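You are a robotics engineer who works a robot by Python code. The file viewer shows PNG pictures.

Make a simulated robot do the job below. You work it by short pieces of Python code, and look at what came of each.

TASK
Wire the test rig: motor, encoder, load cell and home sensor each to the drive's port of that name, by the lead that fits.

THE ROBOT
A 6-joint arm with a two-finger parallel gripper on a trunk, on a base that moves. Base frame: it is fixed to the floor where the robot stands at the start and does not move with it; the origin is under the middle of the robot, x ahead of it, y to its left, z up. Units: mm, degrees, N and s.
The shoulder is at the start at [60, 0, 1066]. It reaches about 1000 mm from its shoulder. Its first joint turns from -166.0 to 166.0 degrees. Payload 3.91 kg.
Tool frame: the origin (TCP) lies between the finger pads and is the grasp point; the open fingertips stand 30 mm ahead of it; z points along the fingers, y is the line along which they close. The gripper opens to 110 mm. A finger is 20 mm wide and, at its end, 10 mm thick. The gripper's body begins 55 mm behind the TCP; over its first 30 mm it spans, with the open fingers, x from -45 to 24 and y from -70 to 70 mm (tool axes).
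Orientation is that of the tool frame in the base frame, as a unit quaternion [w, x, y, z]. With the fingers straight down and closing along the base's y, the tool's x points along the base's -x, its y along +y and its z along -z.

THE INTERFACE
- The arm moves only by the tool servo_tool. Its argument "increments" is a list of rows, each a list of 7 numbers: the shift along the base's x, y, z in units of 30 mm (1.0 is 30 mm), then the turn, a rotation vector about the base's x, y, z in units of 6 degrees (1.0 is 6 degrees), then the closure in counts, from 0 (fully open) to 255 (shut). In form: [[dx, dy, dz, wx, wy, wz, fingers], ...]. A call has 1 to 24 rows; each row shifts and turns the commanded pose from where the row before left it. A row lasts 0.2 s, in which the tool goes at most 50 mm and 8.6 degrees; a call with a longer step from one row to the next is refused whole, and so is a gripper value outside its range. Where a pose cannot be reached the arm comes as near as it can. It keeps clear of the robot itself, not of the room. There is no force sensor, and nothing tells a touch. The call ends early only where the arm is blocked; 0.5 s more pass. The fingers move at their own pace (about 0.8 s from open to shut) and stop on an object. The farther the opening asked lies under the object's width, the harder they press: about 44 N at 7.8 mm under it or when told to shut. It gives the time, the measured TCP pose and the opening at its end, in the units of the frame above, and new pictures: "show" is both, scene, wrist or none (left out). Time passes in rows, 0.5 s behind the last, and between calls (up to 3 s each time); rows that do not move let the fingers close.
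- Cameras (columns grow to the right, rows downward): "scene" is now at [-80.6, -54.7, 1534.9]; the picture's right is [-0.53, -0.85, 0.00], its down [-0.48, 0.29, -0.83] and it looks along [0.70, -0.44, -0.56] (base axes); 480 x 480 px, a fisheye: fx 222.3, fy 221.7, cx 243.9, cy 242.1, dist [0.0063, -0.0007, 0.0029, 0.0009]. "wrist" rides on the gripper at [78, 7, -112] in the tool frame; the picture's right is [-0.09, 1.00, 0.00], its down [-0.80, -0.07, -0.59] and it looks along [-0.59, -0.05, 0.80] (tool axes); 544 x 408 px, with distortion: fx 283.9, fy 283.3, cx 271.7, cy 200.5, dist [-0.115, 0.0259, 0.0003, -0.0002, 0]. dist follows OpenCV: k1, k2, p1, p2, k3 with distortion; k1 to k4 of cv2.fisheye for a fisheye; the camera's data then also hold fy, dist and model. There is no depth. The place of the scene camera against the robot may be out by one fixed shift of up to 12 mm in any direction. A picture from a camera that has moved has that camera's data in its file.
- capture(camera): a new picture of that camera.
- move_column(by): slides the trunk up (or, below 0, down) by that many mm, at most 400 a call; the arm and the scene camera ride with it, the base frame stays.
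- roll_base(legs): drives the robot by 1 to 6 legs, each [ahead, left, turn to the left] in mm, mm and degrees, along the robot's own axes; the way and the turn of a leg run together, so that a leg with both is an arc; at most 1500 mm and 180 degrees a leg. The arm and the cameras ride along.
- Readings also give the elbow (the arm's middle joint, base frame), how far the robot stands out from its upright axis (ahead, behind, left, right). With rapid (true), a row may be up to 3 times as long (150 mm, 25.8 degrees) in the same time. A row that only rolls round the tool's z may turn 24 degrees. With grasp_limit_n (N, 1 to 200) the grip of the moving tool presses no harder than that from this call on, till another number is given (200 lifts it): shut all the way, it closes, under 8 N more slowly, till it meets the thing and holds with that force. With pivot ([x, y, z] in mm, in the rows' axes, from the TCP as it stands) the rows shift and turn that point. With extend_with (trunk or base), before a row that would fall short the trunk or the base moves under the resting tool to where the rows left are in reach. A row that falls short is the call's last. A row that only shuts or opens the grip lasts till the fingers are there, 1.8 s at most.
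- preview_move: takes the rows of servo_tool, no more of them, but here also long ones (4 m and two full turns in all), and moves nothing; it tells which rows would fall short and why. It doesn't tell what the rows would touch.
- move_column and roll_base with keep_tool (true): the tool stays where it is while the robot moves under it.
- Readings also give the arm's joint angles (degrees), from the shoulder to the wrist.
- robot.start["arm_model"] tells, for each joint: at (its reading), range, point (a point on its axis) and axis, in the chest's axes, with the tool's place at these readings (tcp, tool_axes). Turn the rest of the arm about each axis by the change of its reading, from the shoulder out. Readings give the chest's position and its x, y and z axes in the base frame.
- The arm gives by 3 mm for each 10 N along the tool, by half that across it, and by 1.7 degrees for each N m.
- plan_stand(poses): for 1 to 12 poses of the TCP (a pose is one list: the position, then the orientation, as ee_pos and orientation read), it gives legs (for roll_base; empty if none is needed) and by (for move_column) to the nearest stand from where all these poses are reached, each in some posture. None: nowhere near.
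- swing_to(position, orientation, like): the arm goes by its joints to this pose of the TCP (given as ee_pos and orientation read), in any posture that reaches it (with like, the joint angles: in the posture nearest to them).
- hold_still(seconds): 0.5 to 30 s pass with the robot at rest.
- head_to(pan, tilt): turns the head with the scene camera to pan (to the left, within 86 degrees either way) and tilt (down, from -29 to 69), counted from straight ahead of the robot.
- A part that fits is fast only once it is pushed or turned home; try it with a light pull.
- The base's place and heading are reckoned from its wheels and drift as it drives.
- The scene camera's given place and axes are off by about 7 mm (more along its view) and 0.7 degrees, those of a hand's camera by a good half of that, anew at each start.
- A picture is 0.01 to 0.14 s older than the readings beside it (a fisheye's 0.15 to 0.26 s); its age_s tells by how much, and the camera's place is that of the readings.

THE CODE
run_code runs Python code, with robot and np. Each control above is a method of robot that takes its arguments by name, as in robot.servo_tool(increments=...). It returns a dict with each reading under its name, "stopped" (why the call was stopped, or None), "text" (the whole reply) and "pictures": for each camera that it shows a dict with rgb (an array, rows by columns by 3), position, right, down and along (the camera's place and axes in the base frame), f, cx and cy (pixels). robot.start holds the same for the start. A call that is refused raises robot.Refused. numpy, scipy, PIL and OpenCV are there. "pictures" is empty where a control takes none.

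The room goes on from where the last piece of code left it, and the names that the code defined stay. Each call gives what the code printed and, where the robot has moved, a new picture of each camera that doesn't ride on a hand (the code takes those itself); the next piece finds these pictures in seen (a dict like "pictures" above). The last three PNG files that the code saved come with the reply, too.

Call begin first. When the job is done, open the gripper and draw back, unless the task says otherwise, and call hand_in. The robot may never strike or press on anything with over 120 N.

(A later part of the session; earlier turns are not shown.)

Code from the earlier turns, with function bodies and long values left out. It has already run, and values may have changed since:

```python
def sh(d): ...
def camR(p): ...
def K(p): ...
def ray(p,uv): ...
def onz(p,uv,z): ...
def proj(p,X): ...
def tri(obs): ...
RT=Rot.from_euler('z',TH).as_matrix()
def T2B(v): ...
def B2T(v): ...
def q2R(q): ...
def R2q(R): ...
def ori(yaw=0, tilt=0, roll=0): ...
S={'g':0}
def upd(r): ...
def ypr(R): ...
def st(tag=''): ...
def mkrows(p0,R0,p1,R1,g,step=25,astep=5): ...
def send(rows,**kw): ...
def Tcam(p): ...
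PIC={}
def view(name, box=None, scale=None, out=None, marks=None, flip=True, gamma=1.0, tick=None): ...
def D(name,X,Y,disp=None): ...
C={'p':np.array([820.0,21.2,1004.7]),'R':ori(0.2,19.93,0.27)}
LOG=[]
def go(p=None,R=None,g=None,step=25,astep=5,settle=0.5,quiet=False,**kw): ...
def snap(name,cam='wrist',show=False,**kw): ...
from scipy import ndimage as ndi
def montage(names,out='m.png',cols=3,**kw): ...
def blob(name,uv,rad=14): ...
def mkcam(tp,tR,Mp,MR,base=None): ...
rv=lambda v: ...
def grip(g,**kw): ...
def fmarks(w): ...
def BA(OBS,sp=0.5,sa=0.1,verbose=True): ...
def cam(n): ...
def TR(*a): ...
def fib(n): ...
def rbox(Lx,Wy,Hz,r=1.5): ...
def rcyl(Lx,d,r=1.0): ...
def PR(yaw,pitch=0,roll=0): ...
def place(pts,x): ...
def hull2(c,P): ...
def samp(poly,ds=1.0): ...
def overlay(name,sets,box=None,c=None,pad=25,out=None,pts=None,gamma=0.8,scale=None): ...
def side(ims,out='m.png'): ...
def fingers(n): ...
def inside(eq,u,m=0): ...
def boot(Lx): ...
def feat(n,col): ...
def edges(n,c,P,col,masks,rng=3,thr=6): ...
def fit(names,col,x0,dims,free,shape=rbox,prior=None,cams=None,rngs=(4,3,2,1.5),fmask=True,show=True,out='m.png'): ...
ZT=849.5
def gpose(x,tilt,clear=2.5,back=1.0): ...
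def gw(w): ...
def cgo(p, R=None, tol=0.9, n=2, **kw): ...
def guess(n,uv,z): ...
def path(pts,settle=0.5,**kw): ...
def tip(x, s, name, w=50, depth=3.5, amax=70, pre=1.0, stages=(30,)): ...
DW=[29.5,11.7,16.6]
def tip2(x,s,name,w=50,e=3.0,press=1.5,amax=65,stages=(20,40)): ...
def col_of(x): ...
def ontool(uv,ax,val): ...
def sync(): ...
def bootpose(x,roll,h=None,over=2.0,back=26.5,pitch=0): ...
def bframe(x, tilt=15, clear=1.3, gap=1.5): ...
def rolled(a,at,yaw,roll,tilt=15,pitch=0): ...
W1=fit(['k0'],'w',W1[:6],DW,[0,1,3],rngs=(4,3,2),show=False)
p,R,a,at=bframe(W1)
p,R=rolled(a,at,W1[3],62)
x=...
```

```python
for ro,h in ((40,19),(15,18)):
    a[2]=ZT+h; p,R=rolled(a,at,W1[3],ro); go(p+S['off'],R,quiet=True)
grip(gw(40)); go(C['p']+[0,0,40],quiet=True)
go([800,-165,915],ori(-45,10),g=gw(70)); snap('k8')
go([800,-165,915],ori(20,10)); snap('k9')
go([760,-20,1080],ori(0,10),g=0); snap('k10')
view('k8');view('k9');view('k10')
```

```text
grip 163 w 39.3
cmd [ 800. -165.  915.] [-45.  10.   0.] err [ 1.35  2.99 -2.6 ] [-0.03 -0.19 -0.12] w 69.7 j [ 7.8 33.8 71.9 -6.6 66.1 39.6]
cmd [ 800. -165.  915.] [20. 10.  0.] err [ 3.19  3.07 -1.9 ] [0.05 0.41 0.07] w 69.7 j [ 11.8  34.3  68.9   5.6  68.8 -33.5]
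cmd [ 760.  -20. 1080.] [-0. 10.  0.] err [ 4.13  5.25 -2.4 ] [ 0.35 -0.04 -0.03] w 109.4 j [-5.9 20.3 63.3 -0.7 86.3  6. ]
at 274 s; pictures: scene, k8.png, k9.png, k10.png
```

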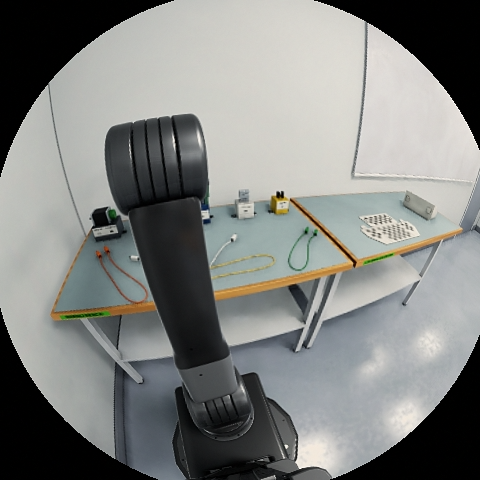

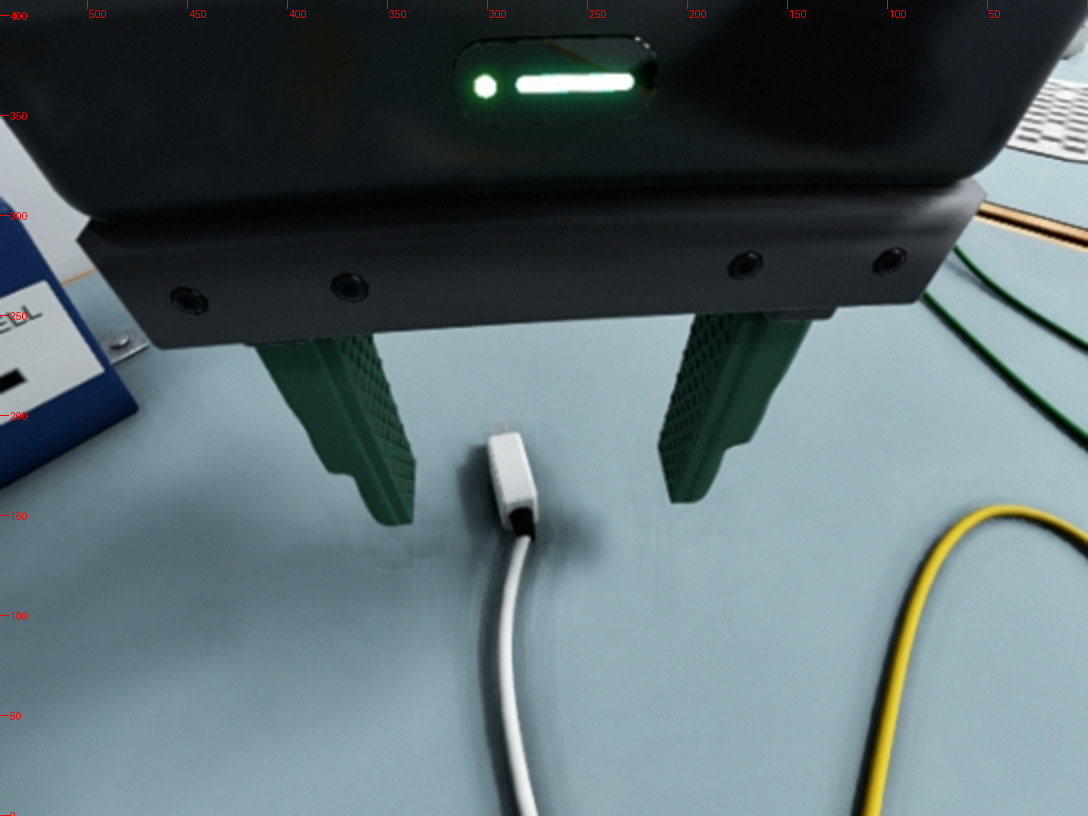

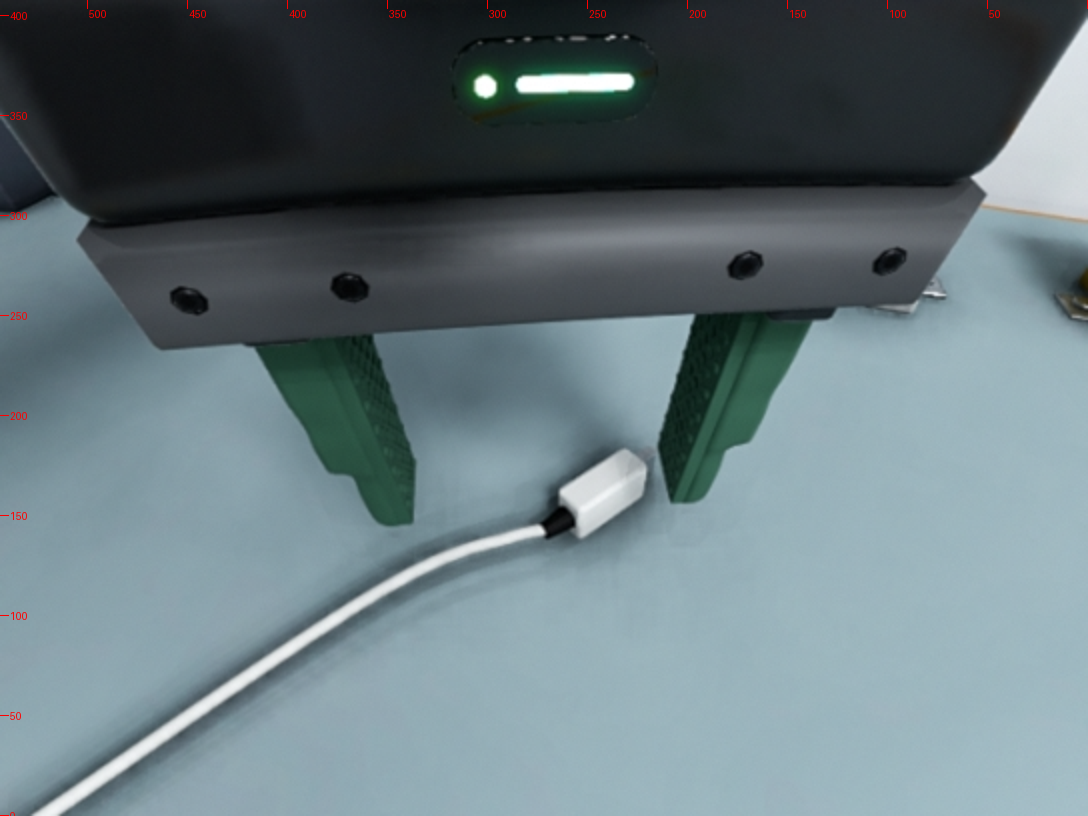

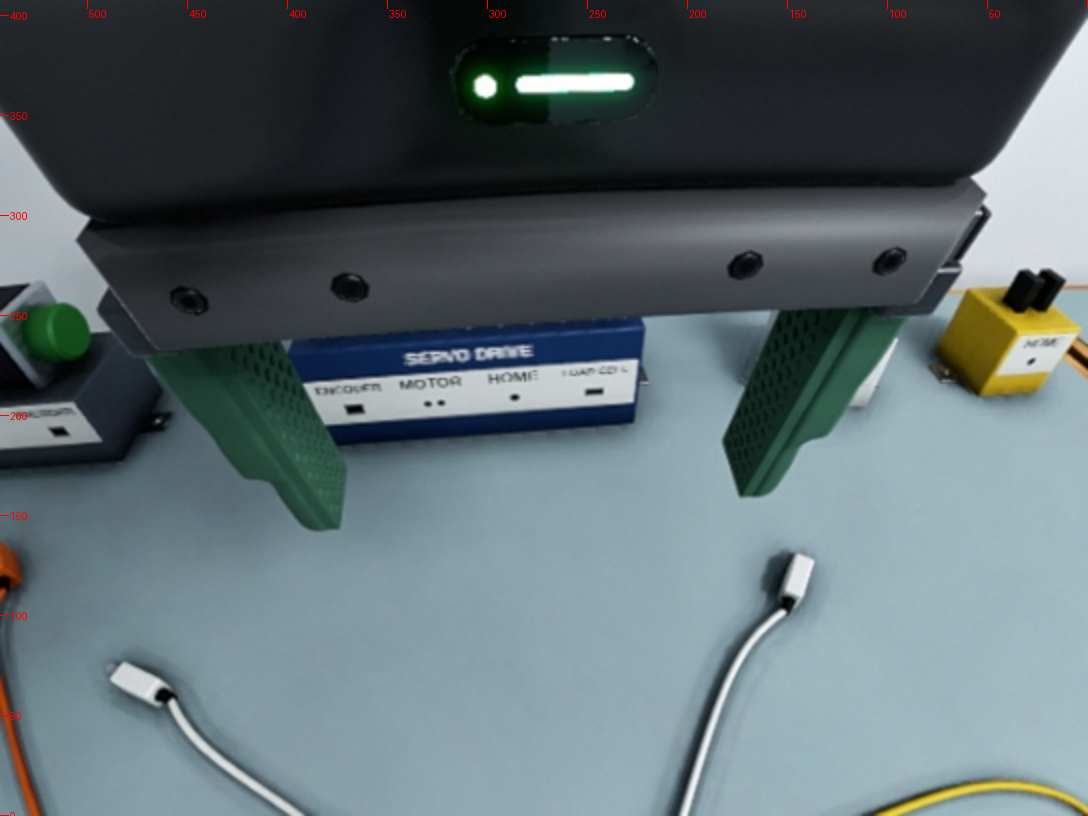

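```python
def trace(n,start,dirn,col,N=60,ds=3,half=7):
    F=feat(n,col); p=np.array(start,float); d=np.array(dirn,float); d/=np.linalg.norm(d); out=[]
    for i in range(N):
        nn=np.array([-d[1],d[0]]); t=np.arange(-half,half+.1,0.5); q=p+nn*t[:,None]
        f=ndi.map_coordinates(F,[q[:,1],q[:,0]],order=1,mode='nearest'); w=np.clip(f-(max(f[0],f[-1])+f.max())/2,0,None)
        if w.sum()<=0: break
        p=p+nn*(w*t).sum()/w.sum(); out.append(p.copy())
        if len(out)>2: d=out[-1]-out[-3]; d/=np.linalg.norm(d)
        p=p+d*ds
        if not(3<p[0]<540 and 3<p[1]<404): break
    return np.array(out)
def cable3(n1,c1,n2,c2):
    A=[]; a,b=cam(n1),cam(n2); zs=np.arange(ZT-3,ZT+16,0.25)
    dense=np.concatenate([np.linspace(c2[i],c2[i+1],10) for i in range(len(c2)-1)])
    for uv in c1:
        P=np.array([onz(a,uv,z) for z in zs]); u=proj(b,P); dd=np.linalg.norm(u[:,None]-dense[None],axis=2).min(1); A.append(P[dd.argmin()])
    return np.array(A)
c8=trace('k8',D('k8',523,545),(0.3,-1),'w'); c9=trace('k9',D('k9',538,532),(1,-0.3),'w',N=90)
x=W1.copy(); x[:3]=onz(cam('k8'),D('k8',512,475),ZT+12); x[2]=ZT+8.5; x[3]=-38
W1=fit(['k8','k9'],'w',x[:6],DW,[0,1,2,3,4,5],rngs=(8,5,3,2))
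A=cable3('k9',c9[::3],'k8',c8)
print(np.c_[(A-W1[:3])@PR(W1[3])[:,:2],A[:,2]-ZT])
```

```text
fit [ 827.12 -175.75  859.39  -36.96    0.11    1.03   29.5    11.7    16.6 ] n [101, 117] med 0.12932871307910432
[[ -25.68    1.95    9.25]
 [ -31.6     3.13   11.25]
 [ -36.54    5.49   10.25]
 [ -41.6     7.7    10.  ]
 [ -46.78    9.5    10.  ]
 [ -51.97   11.04    9.5 ]
 [ -57.21   12.23    9.25]
 [ -62.42   13.2     8.75]
 [ -67.61   13.84    8.25]
 [ -72.77   14.34    8.  ]
 [ -77.85   14.69    7.5 ]
 [ -82.89   14.74    7.5 ]
 [ -87.84   14.73    7.25]
 [ -92.73   14.74    7.  ]
 [ -97.47   14.17    7.75]
 [-101.85   12.17   10.5 ]
 [-105.96   10.04   13.5 ]
 [-109.94    8.39   15.75]
 [-114.15    8.03   15.75]
 [-118.33    7.81   15.75]
 [-122.43    7.54   15.75]
 [-126.47    7.24   15.75]
 [-130.44    6.99   15.75]
 [-134.34    6.67   15.75]
 [-138.16    6.33   15.75]
 [-141.93    6.04   15.75]
 [-145.61    5.72   15.75]
 [-149.22    5.43   15.75]
 [-152.76    5.19   15.75]
 [-156.2     4.93   15.75]]
at 274 s; pictures: m.png
```

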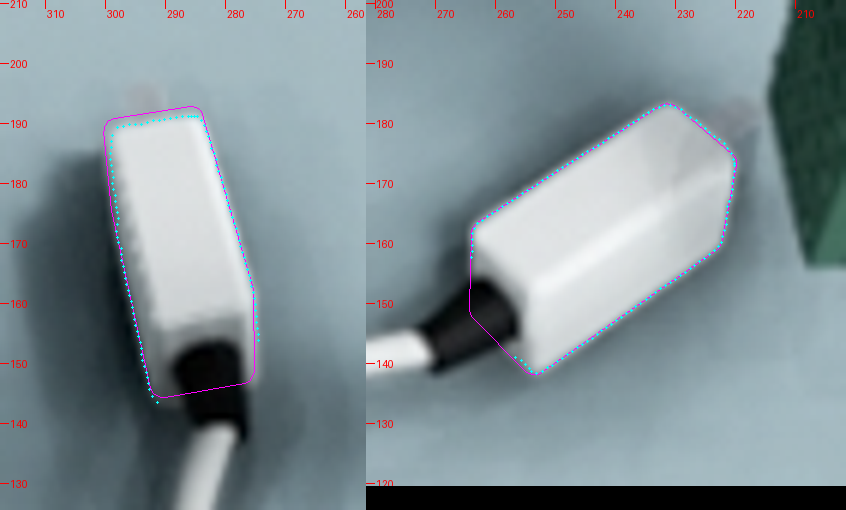

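```python
def resync():
    # take the bias between my tracked command and the readings out of the bookkeeping
    C['p']=C['p']-S['off']; S['off']=np.zeros(3)
S['off']=np.mean([-l[2] for l in LOG[-6:]],0); print(S['off']); resync()
def locate(col,x0,dims,name,hover=28,tilt=15,w=40,shape=rbox,free=[0,1,3],show=True):
    x=np.r_[x0[:6],dims]
    p,R=gpose(x,tilt); go(p+[0,0,hover+40],R,g=gw(w),quiet=True,settle=0); go(p+[0,0,hover],R,quiet=True); snap(name)
    return fit([name],col,x[:6],dims,free,rngs=(10,7,5,3,2),shape=shape,show=show)
def pick(x,tilt=15,w=30,clear=2.5,force=30,back=1.0):
    p,R=gpose(x,tilt,clear,back); go(C['p']+(p+[0,0,22]-S['p']),R,g=gw(w),quiet=True); S['off']=C['p']-S['p']
    cgo(p,R,step=10,quiet=True); grip(255,grasp_limit_n=force)
    S['hand']=(S['R'].T@(np.array(x[:3])-S['p']),S['R'].T@PR(*x[3:6]))
def toolfor(pos,yaw,pitch=0,roll=0):
    hp,hR=S['hand']; R=PR(yaw,pitch,roll)@hR.T; return np.array(pos,float)-R@hp,R
x=onz(cam('k10'),D('k10',137,683),ZT+12)
W2=locate('w',[x[0],x[1],ZT+8.5,62,0,0],DW,'h1')
pick(W2); snap('h2',show=True)
```

```text
[-2.68 -3.51  2.47]
fit [795.44 218.54 858.    67.07   0.     0.    29.5   11.7   16.6 ] n [115] med 0.1084376719254152
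  at [792.29 210.45 883.9 ] miss [-0.1  -0.85  0.33]
grip 255 w 11.2
at 287 s; pictures: scene, m.png, h2.png
```

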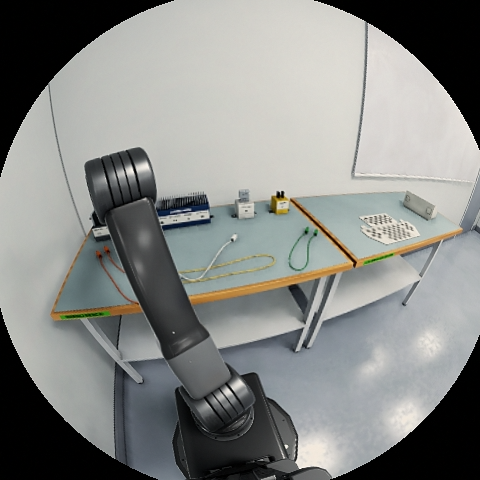

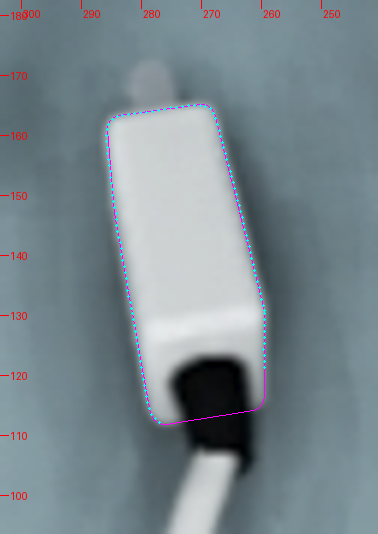

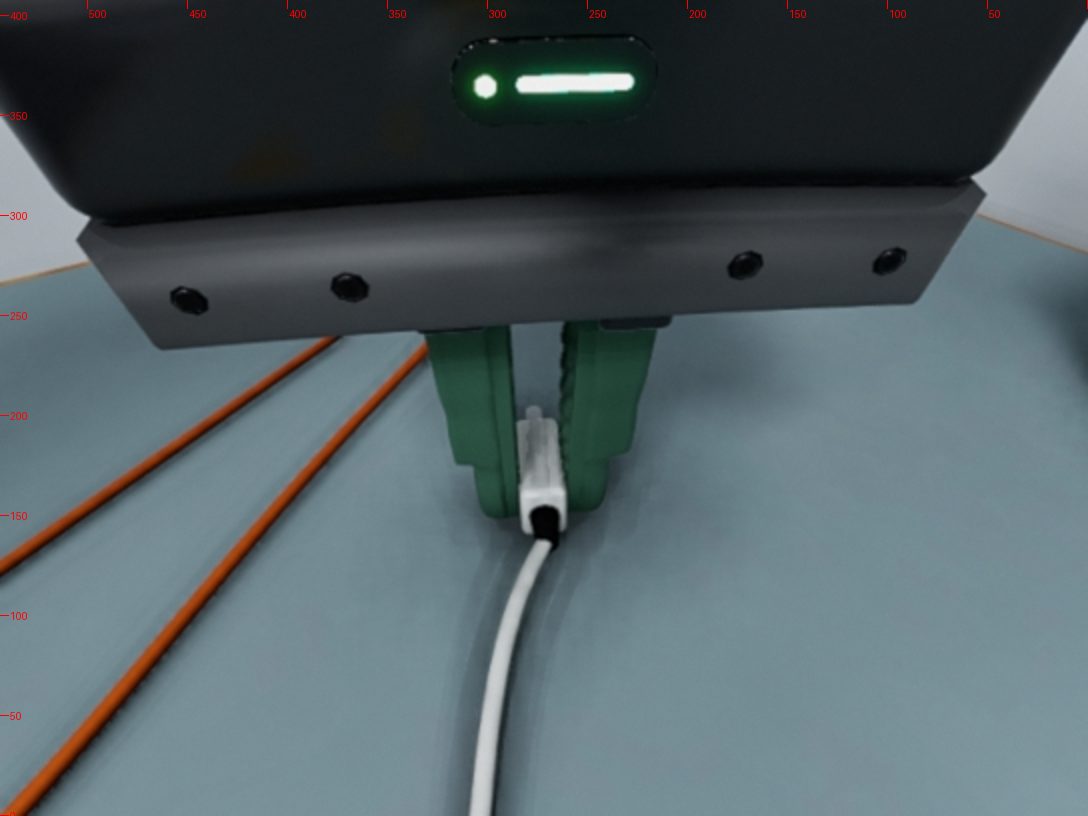

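```python
def carry(pos,yaw,pitch=0,roll=0,**kw):
    p,R=toolfor(pos,yaw,pitch,roll); return go(p+S['off'],R,**({'step':20}|kw))
def put(pos,yaw,w=30):
    p,R=toolfor(pos,yaw); cgo(p+[0,0,0.3],R,step=10,quiet=True); grip(gw(w)); go(C['p']+[0,0,30],step=12,quiet=True)
go(C['p']+[0,0,45],quiet=True)
carry([850,100,905],35); carry([850,-60,905],-5); put([850,-60,ZT+8.5],-5)
go([720,-60,1130],ori(0,-5),g=0); snap('v1',show=True)
go([680,330,1130],ori(0,-5),g=0); snap('v2',show=True)
```

```text
cmd [842.41  95.29 930.44] [35.04 14.67  0.39] err [ 1.78 -2.3   0.66] [-0.02  0.11  0.2 ] w 11.2 j [-13.2  34.4  66.1   6.2  66.1 -23.8]
cmd [841.03 -58.72 930.44] [-4.96 14.67  0.39] err [-0.22 -1.92 -2.24] [0.   0.27 0.34] w 11.2 j [-0.8 33.  70.  -1.1 62.4  6. ]
  at [841.91 -58.03 883.  ] miss [ 0.83  0.88 -0.4 ]
grip 186 w 29.7
cmd [ 720.  -60. 1130.] [-0. -5.  0.] err [ 0.61 -1.74 -1.2 ] [0.28 0.11 0.  ] w 110.0 j [ -0.3  22.9  51.2   0.2 110.9   0.4]
cmd [ 680.  330. 1130.] [-0. -5.  0.] err [-0.54 -0.14  0.4 ] [0.28 0.11 0.  ] w 110.0 j [-43.3  32.6  36.5   3.9 114.3  44.8]
at 308 s; pictures: scene, v1.png, v2.png
```

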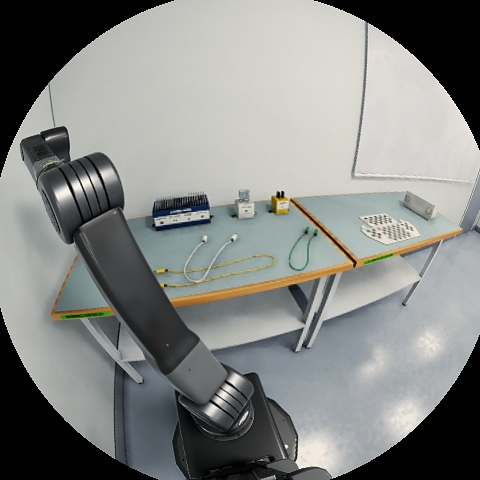

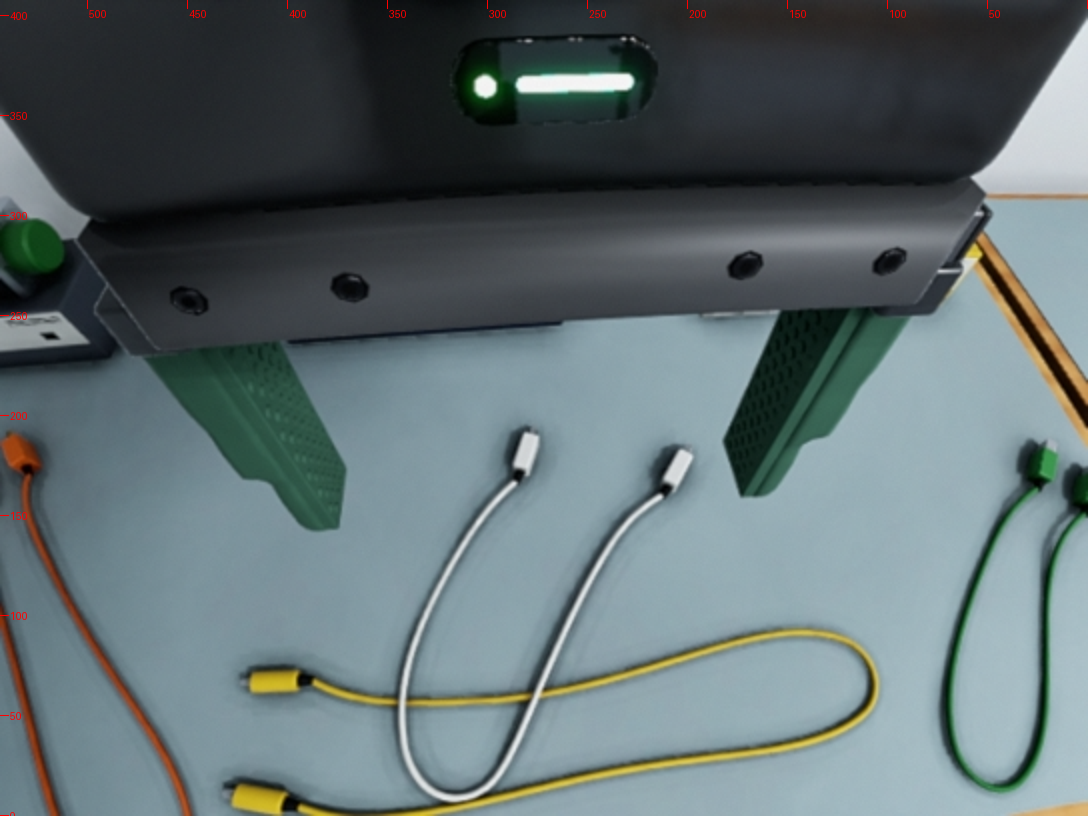

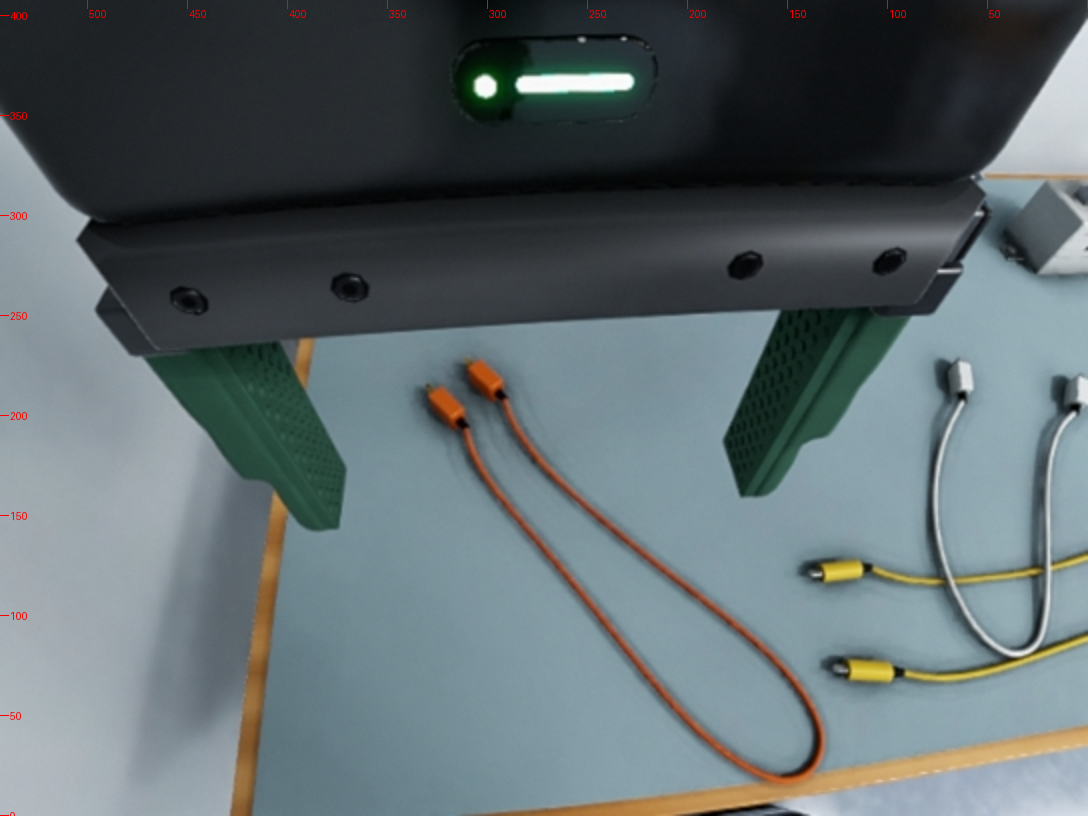

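```python
go([600,440,1000],ori(45,10),quiet=True)
go([600,440,915],ori(90,10)); snap('e1',show=True)
go([530,470,900],ori(70,10)); snap('e2',show=True)
go([560,440,890],ori(0,10)); snap('e3',show=True)
```

```text
cmd [600. 440. 915.] [90. 10.  0.] err [ 0.15 -1.59 -1.9 ] [-0.33  0.22  0.1 ] w 110.0 j [-56.5  32.4  71.4   5.9  68.1 -35.4]
cmd [530. 470. 900.] [70. 10.  0.] err [-2.89 -4.85 -1.4 ] [-0.1   0.48  0.24] w 110.0 j [-66.1  30.5  78.1   1.2  61.6  -4.5]
cmd [560. 440. 890.] [-0. 10.  0.] err [ 0.1  -0.18  0.2 ] [0.29 0.19 0.1 ] w 110.0 j [-65.4  32.3  79.   -9.7  64.7  69.3]
at 320 s; pictures: scene, e1.png, e2.png, e3.png
```

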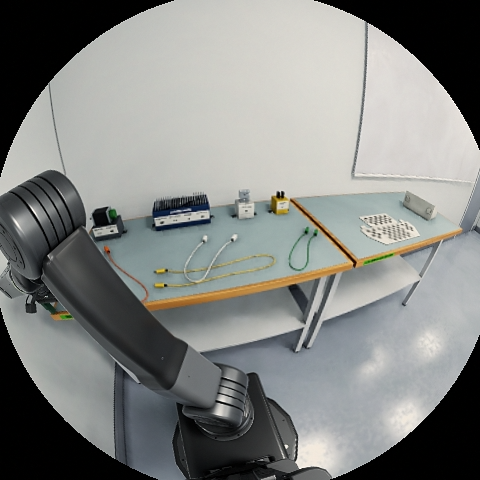

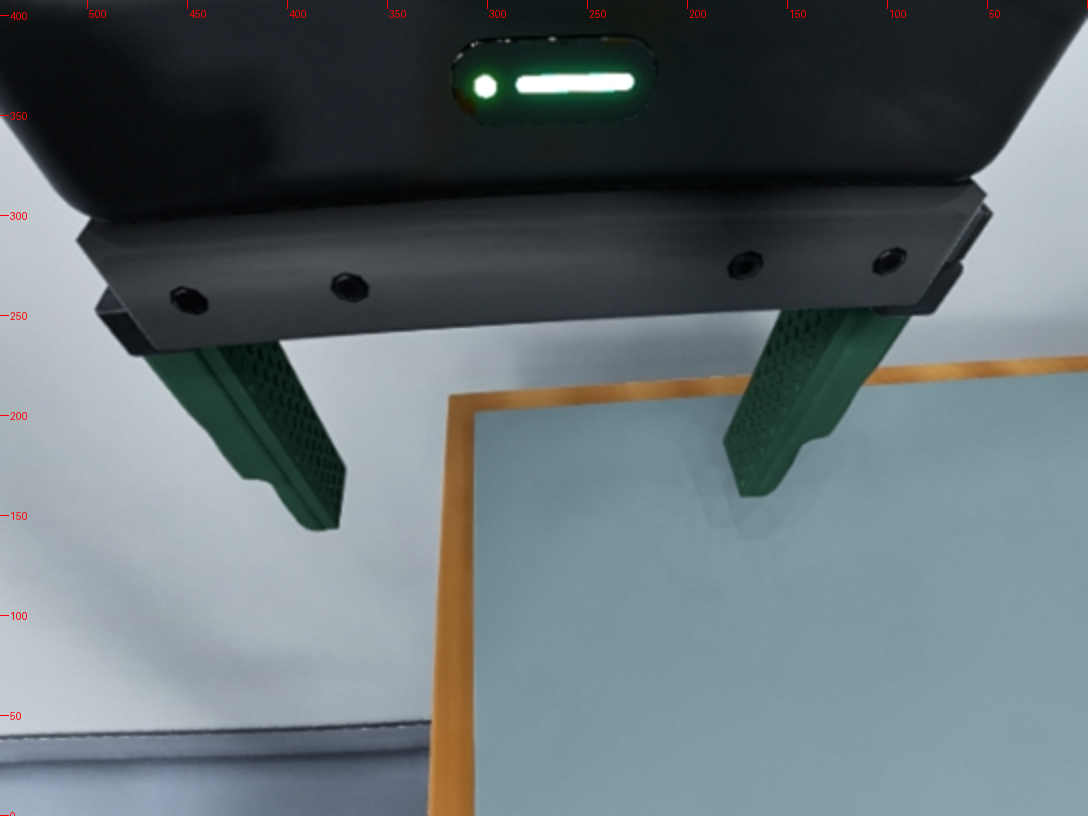

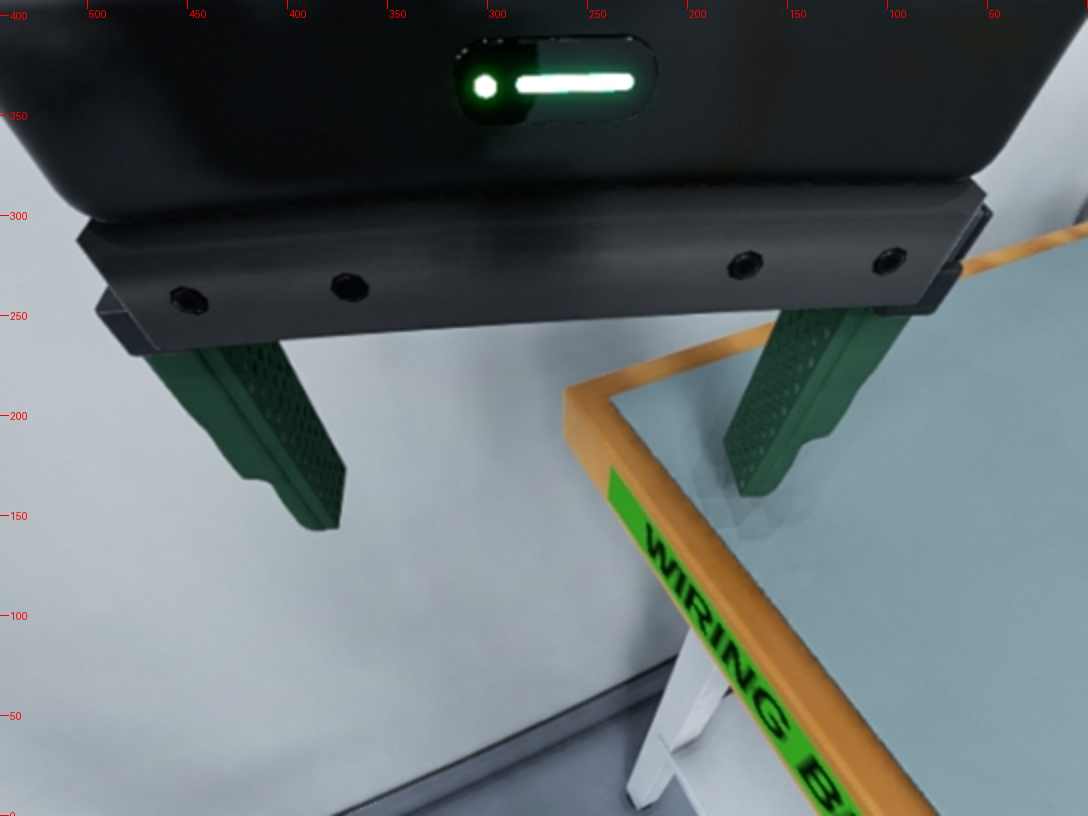

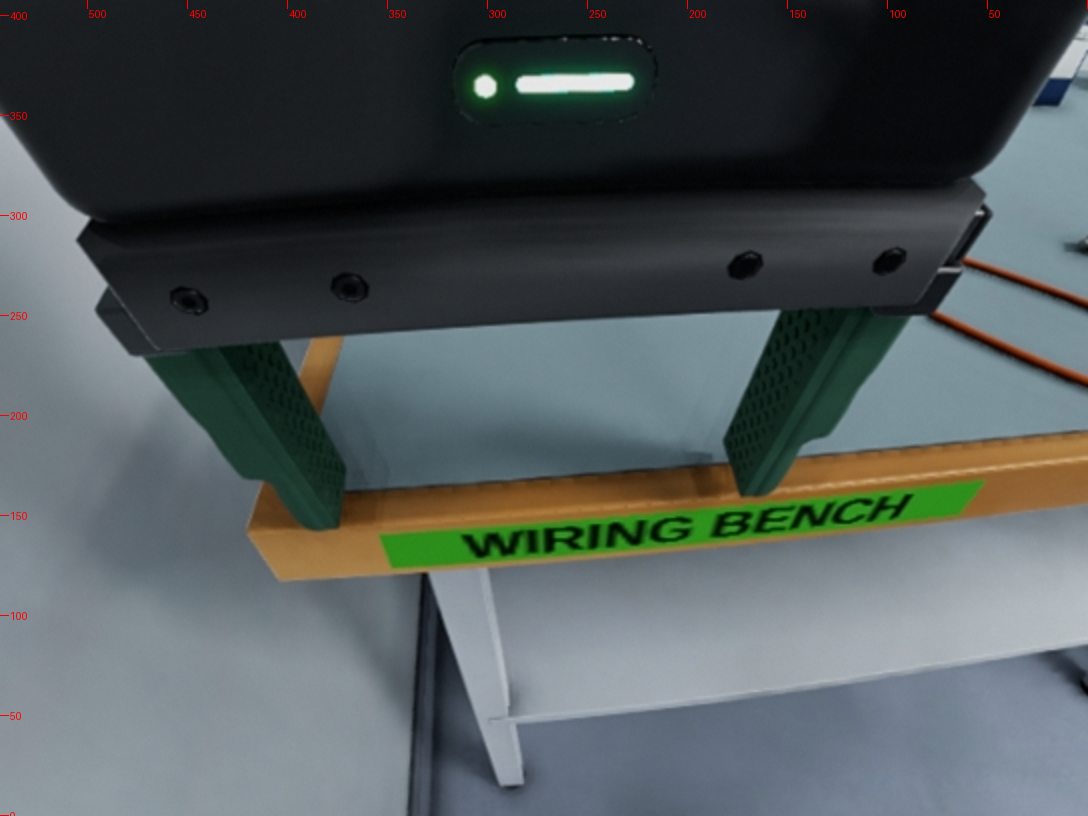

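```python
print('corner',TR('e1',(449,395),'e2',(565,389),'e3',(248,533)))
print('mat corner',TR('e1',(474,411),'e2',(609,398)))
print('low corner',TR('e2',(564,436),'e3',(279,581)))
def edgepts(n,u0,u1,vs,z=ZT):
    a=PIC[n]['rgb'].astype(float); F=a[...,0]-a[...,2]; out=[]
    for v in vs:
        f=ndi.gaussian_filter1d(F[v-1:v+2].mean(0),0.7); g=np.gradient(f)[u0:u1]; r=[]
        for s in (1,-1):
            j=np.argmax(s*g); w=np.clip(s*g-0.5*s*g[j],0,None)*(abs(np.arange(len(g))-j)<3); r.append(u0+(w*np.arange(len(g))).sum()/w.sum())
        out.append(np.r_[onz(cam(n),(r[0],v),z)[:2],onz(cam(n),(r[1],v),z)[:2]])
    return np.array(out)
print(edgepts('e1',295,340,range(20,200,25)))
def prev(p,R,p0=None,R0=None):
    rows=mkrows(C['p'],C['R'],p,R,S['g'],step=60,astep=10); t=robot.preview_move(increments=rows)['text']; print(p,t)
for y in (460,350,250,150,-150,-250,-350):
    for yaw,ro in ((90,-90),(-90,90)):
        R=ori(yaw,0,ro); r=robot.plan_stand(poses=[[*T2B([538,y,860]),*R2q(RT@R)]]); print(y,yaw,r['text'].replace('\n',' '))
```

```text
corner (array([566.13, 529.86, 843.11]), [array([-0.3,  0.5]), array([-0. ,  0.9]), array([-1.4, -1.4])])
mat corner (array([577.21, 514.09, 846.11]), [array([ 0. , -0.4]), array([0.1, 0.4])])
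low corner (array([566.79, 531.3 , 813.95]), [array([-0.3,  0.6]), array([-0.4, -0.8])])
[[577.26 377.68 566.1  378.44]
 [577.3  389.96 566.08 390.76]
 [577.31 403.48 566.22 404.31]
 [577.38 418.51 566.3  419.38]
 [577.39 435.39 566.41 436.31]
 [577.47 454.59 566.5  455.57]
 [577.48 476.76 566.47 477.81]
 [577.63 502.78 566.68 503.9 ]]
460 90 legs: [] by: 0.0
460 -90 legs: [] by: 0.0
350 90 legs: [] by: 0.0
350 -90 legs: [] by: 0.0
250 90 legs: [] by: 0.0
250 -90 legs: [] by: 0.0
150 90 legs: [] by: -200.0
150 -90 legs: [[0.0, -75.0, 0.0]] by: 0.0
-150 90 legs: [[0.0, 75.0, 0.0]] by: 0.0
-150 -90 legs: [[0.0, 75.0, 0.0]] by: 0.0
-250 90 legs: [] by: 0.0
-250 -90 legs: [] by: 0.0
-350 90 legs: [] by: 0.0
-350 -90 legs: [] by: 0.0
at 320 s; pictures: scene
```

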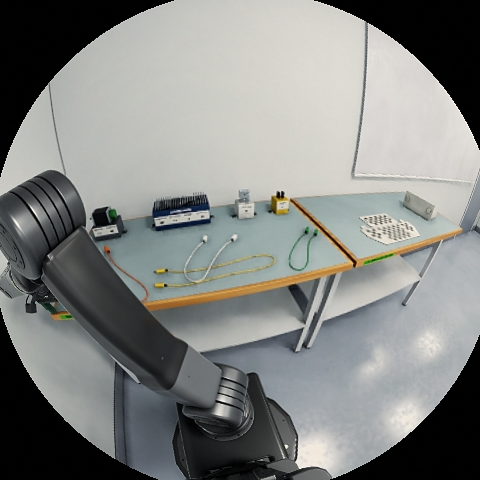

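```python
go([540,440,960],ori(45,5),g=gw(50),quiet=True)
go([510,440,960],ori(90,0,-10),quiet=True)
print(robot.preview_move(increments=mkrows(C['p'],C['R'],[490,450,900],ori(90,0,-90),S['g']))['text'])
go([490,450,900],ori(90,0,-90))
go([505,450,858],ori(90,0,-90),step=12); snap('e4',show=True)
print(S['r']['text'])
```

```text
every row is in reach
code41:5: UserWarning: Gimbal lock detected. Setting third angle to zero since it is not possible to uniquely determine all angles.
  go([490,450,900],ori(90,0,-90))
cmd [490. 450. 900.] [ 90.  -0. -90.] err [-0.29 -2.85 -1.4 ] [0.06 0.25 0.07] w 50.1 j [-85.5  44.3 107.7 -93.8  87.6  62.3]
code41:6: UserWarning: Gimbal lock detected. Setting third angle to zero since it is not possible to uniquely determine all angles.
  go([505,450,858],ori(90,0,-90),step=12); snap('e4',show=True)
cmd [505. 450. 858.] [ 90.  -0. -90.] err [ 1.2  -3.21 -1.5 ] [0.06 0.25 0.07] w 50.1 j [-83.2  49.6 107.8 -96.2  87.1  67.8]
t: 332.9
ee_pos: [647.6, 191.0, 856.5]
orientation: [0.38, -0.381, 0.598, -0.595]
grip_width: 50.1
joint angles: [-83.2, 49.6, 0.0, 107.8, -96.2, 87.1, 67.8]
elbow: [389.0, 141.2, 1186.6]
trunk travel left (down, up): [-281.0, 259.0]
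robot x, y, heading: [172.8, -81.5, -24.9]
stands out: [341.0, 280.0, 493.0, 280.0]
chest position: [178.1, -80.8, 869.1]
chest axes: [[0.9066, -0.422, 0.0002], [0.422, 0.9066, -0.0018], [0.0006, 0.0017, 1.0]]
head pan, tilt: [-15.1, 34.9]
at 333 s; pictures: scene, e4.png
```

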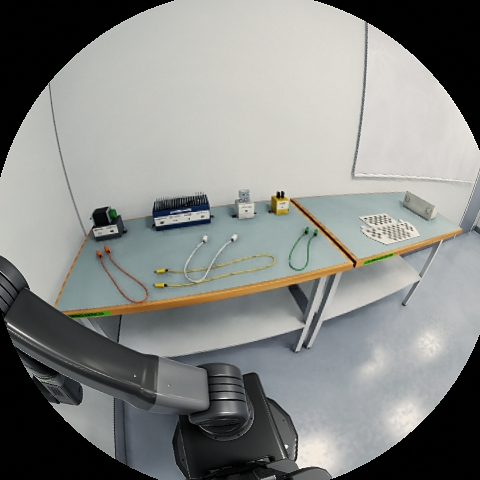

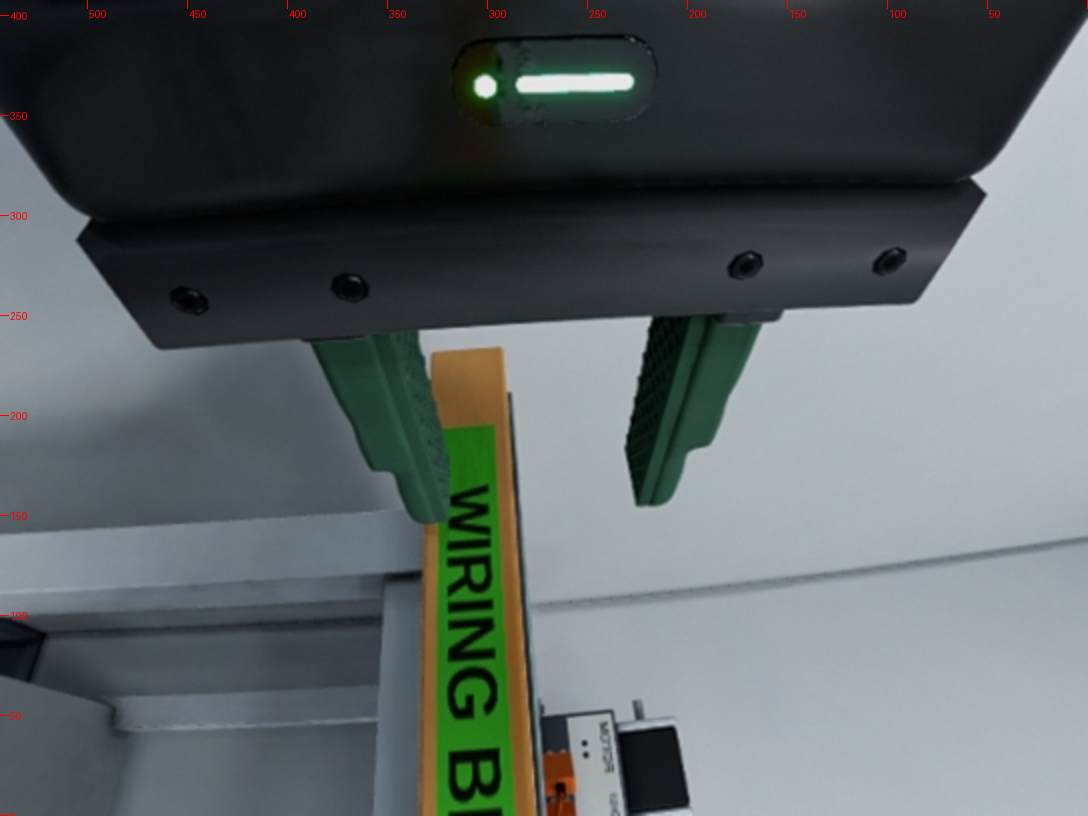

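```python
import warnings; warnings.filterwarnings('ignore')
view('e4',(270,150,340,245),gamma=0.8,out='z1.png')
def onx(c,uv,x): d=ray(c,uv); return c['position']+d*(x-c['position'][0])/d[0]
c=cam('e4'); print(c['position'])
dd=(0,0,544,408,2,True)
for q in [(432,352),(502,348),(511,393),(495,425)]: print(q,onx(c,D('e4',*q,disp=dd),566.3),onx(c,D('e4',*q,disp=dd),577.5))
view('e3',(130,120,330,200),gamma=0.8,out='z2.png')
```

```text
[396.2  366.85 850.78]
(432, 352) [566.3  528.44 818.62] [577.5  539.08 816.51]
(502, 348) [566.3  527.9  847.31] [577.5  538.5  847.08]
(511, 393) [566.3  503.9  849.72] [577.5  512.92 849.65]
(495, 425) [566.3  489.33 843.02] [577.5  497.39 842.51]
at 333 s; pictures: z1.png, z2.png
```

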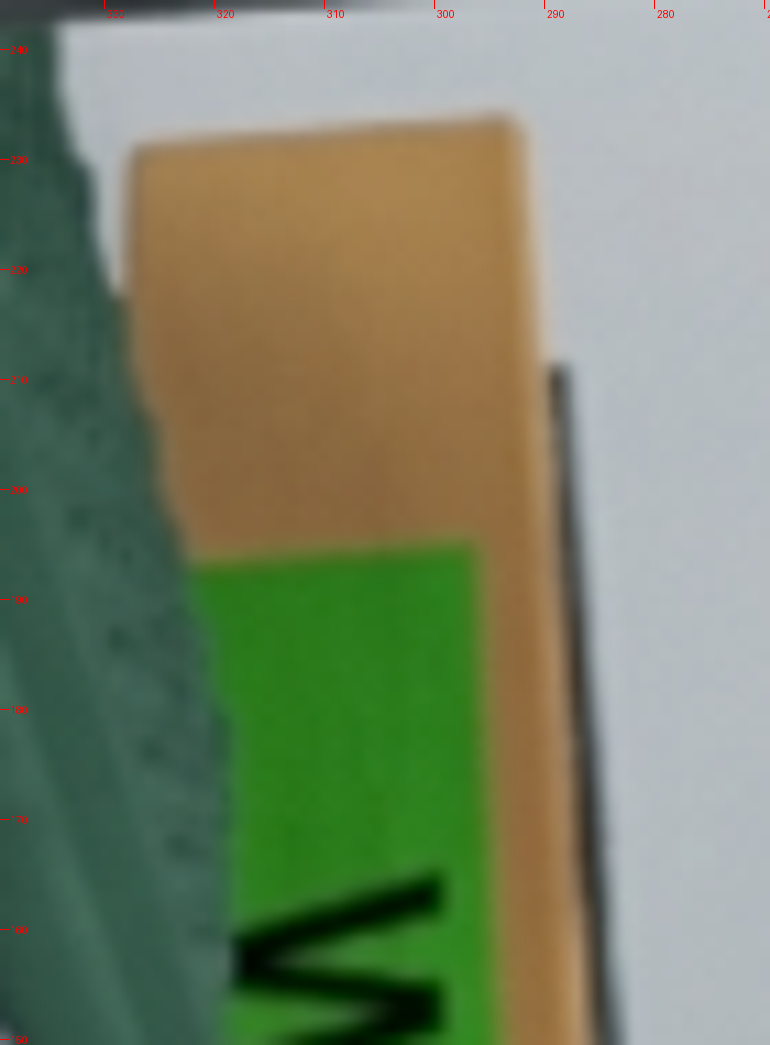

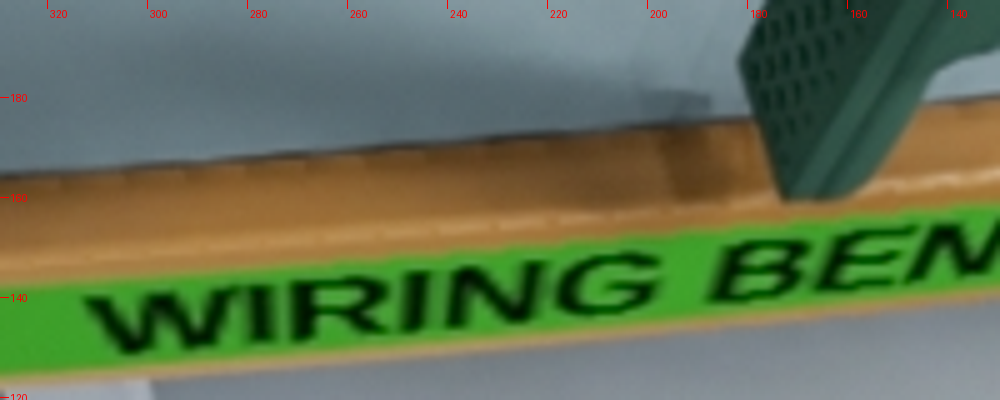

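```python
def ypr(R):
    z=R[:,2]; return np.r_[z,R[:,1]]
go([490,450,900],quiet=True); go([510,440,960],ori(90,0,-10),quiet=True)
go([700,420,990],ori(50,15),quiet=True)
DO=[29.3,13.8,22.2]
O1=locate('o',[857,388,ZT+11.2,38,0,0],DO,'h1',w=32)
pick(O1,w=30); snap('h2',show=True)
```

```text
fit [855.72 387.08 860.7   37.23   0.     0.    29.3   13.8   22.2 ] n [141] med 0.13743945116205225
  at [849.19 383.74 884.3 ] miss [-0.86  0.97  0.73]
grip 255 w 12.9
at 353 s; pictures: scene, m.png, h2.png
```

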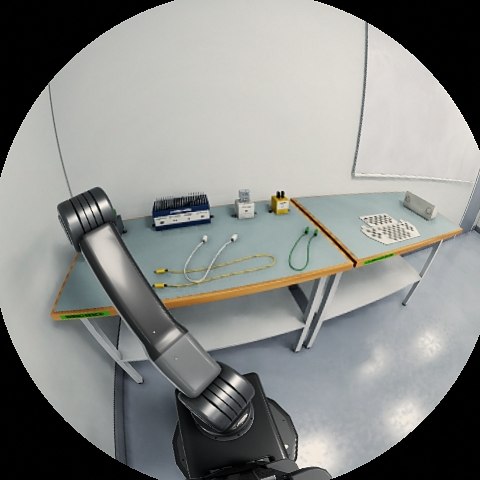

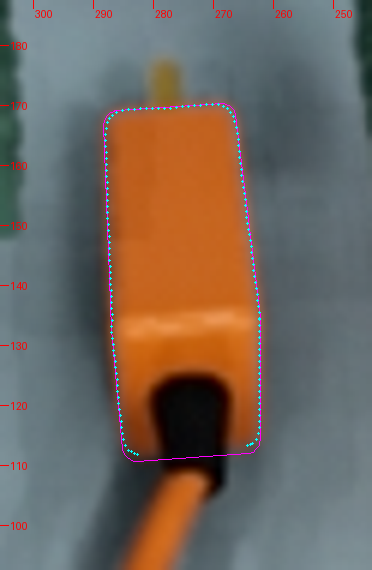

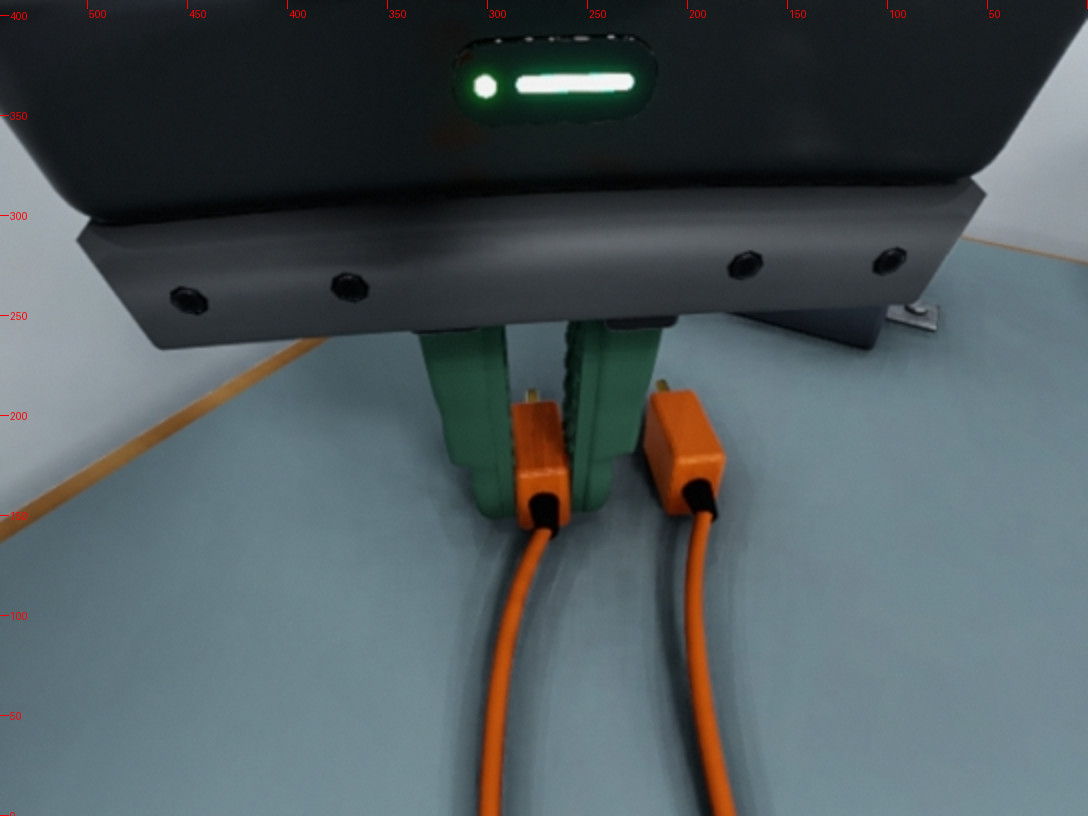

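```python
hp,hR=S['hand']; hp[1]=0; S['hand']=(hp,ori(0,15).T)
go(C['p']+[0,0,25],quiet=True)
carry([840,480,885],55,quiet=True); carry([730,500,885],80,quiet=True); carry([600,492,880],105,quiet=True)
carry([569,490,868],108); snap('h3',show=True)
r=robot.head_to(pan=20,tilt=45); snap('s1','scene'); view('s1',(100,100,400,340),flip=False)
```

```text
cmd [570.98 484.6  890.63] [-0.08  0.25 -0.97 -0.95 -0.31  0.  ] err [-1.26 -2.01 -0.83] [-0.15 -0.09 -0.28] w 12.9 j [-59.1  35.7  70.   12.3  64.9 -53. ]
at 363 s; pictures: scene, h3.png, s1.png
```

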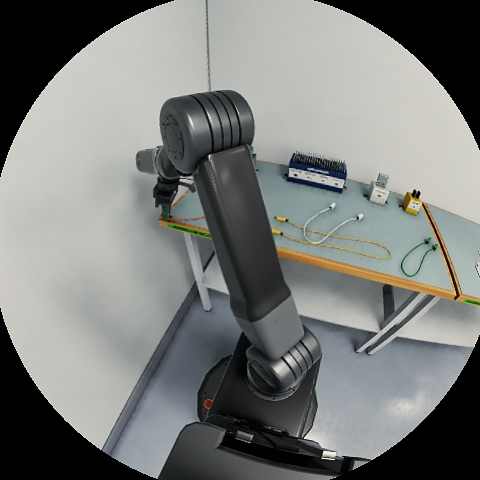

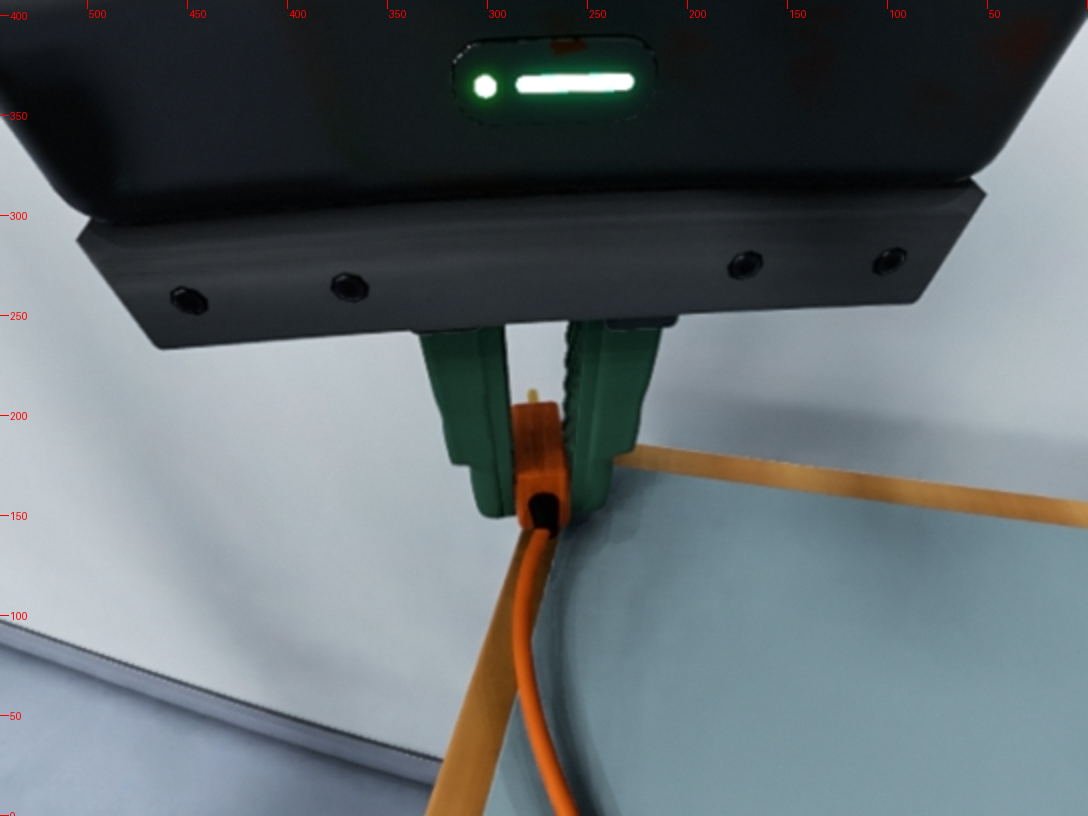

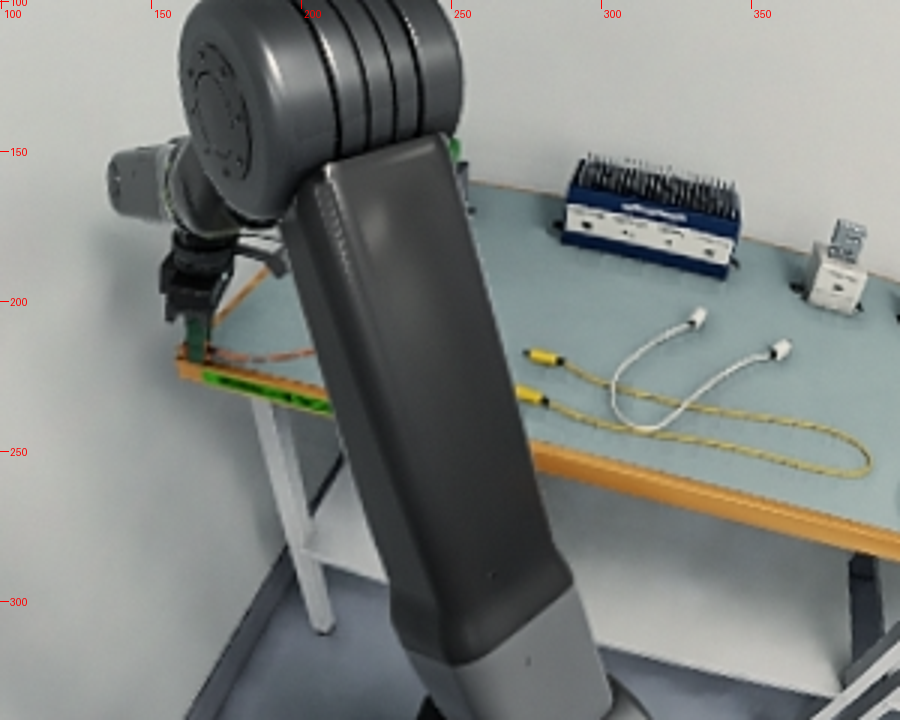

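```python
carry([520,490,870],100,quiet=True); snap('h3'); carry([569,490,866],108); snap('h4'); montage(['h2','h3','h4'])
```

```text
cmd [570.98 484.6  888.63] [-0.08  0.25 -0.97 -0.95 -0.31  0.  ] err [ 0.88 -0.68 -0.63] [-0.09 -0.02  0.05] w 12.9 j [-59.   35.9  69.8  12.4  64.7 -53.3]
at 367 s; pictures: scene, m.png
```

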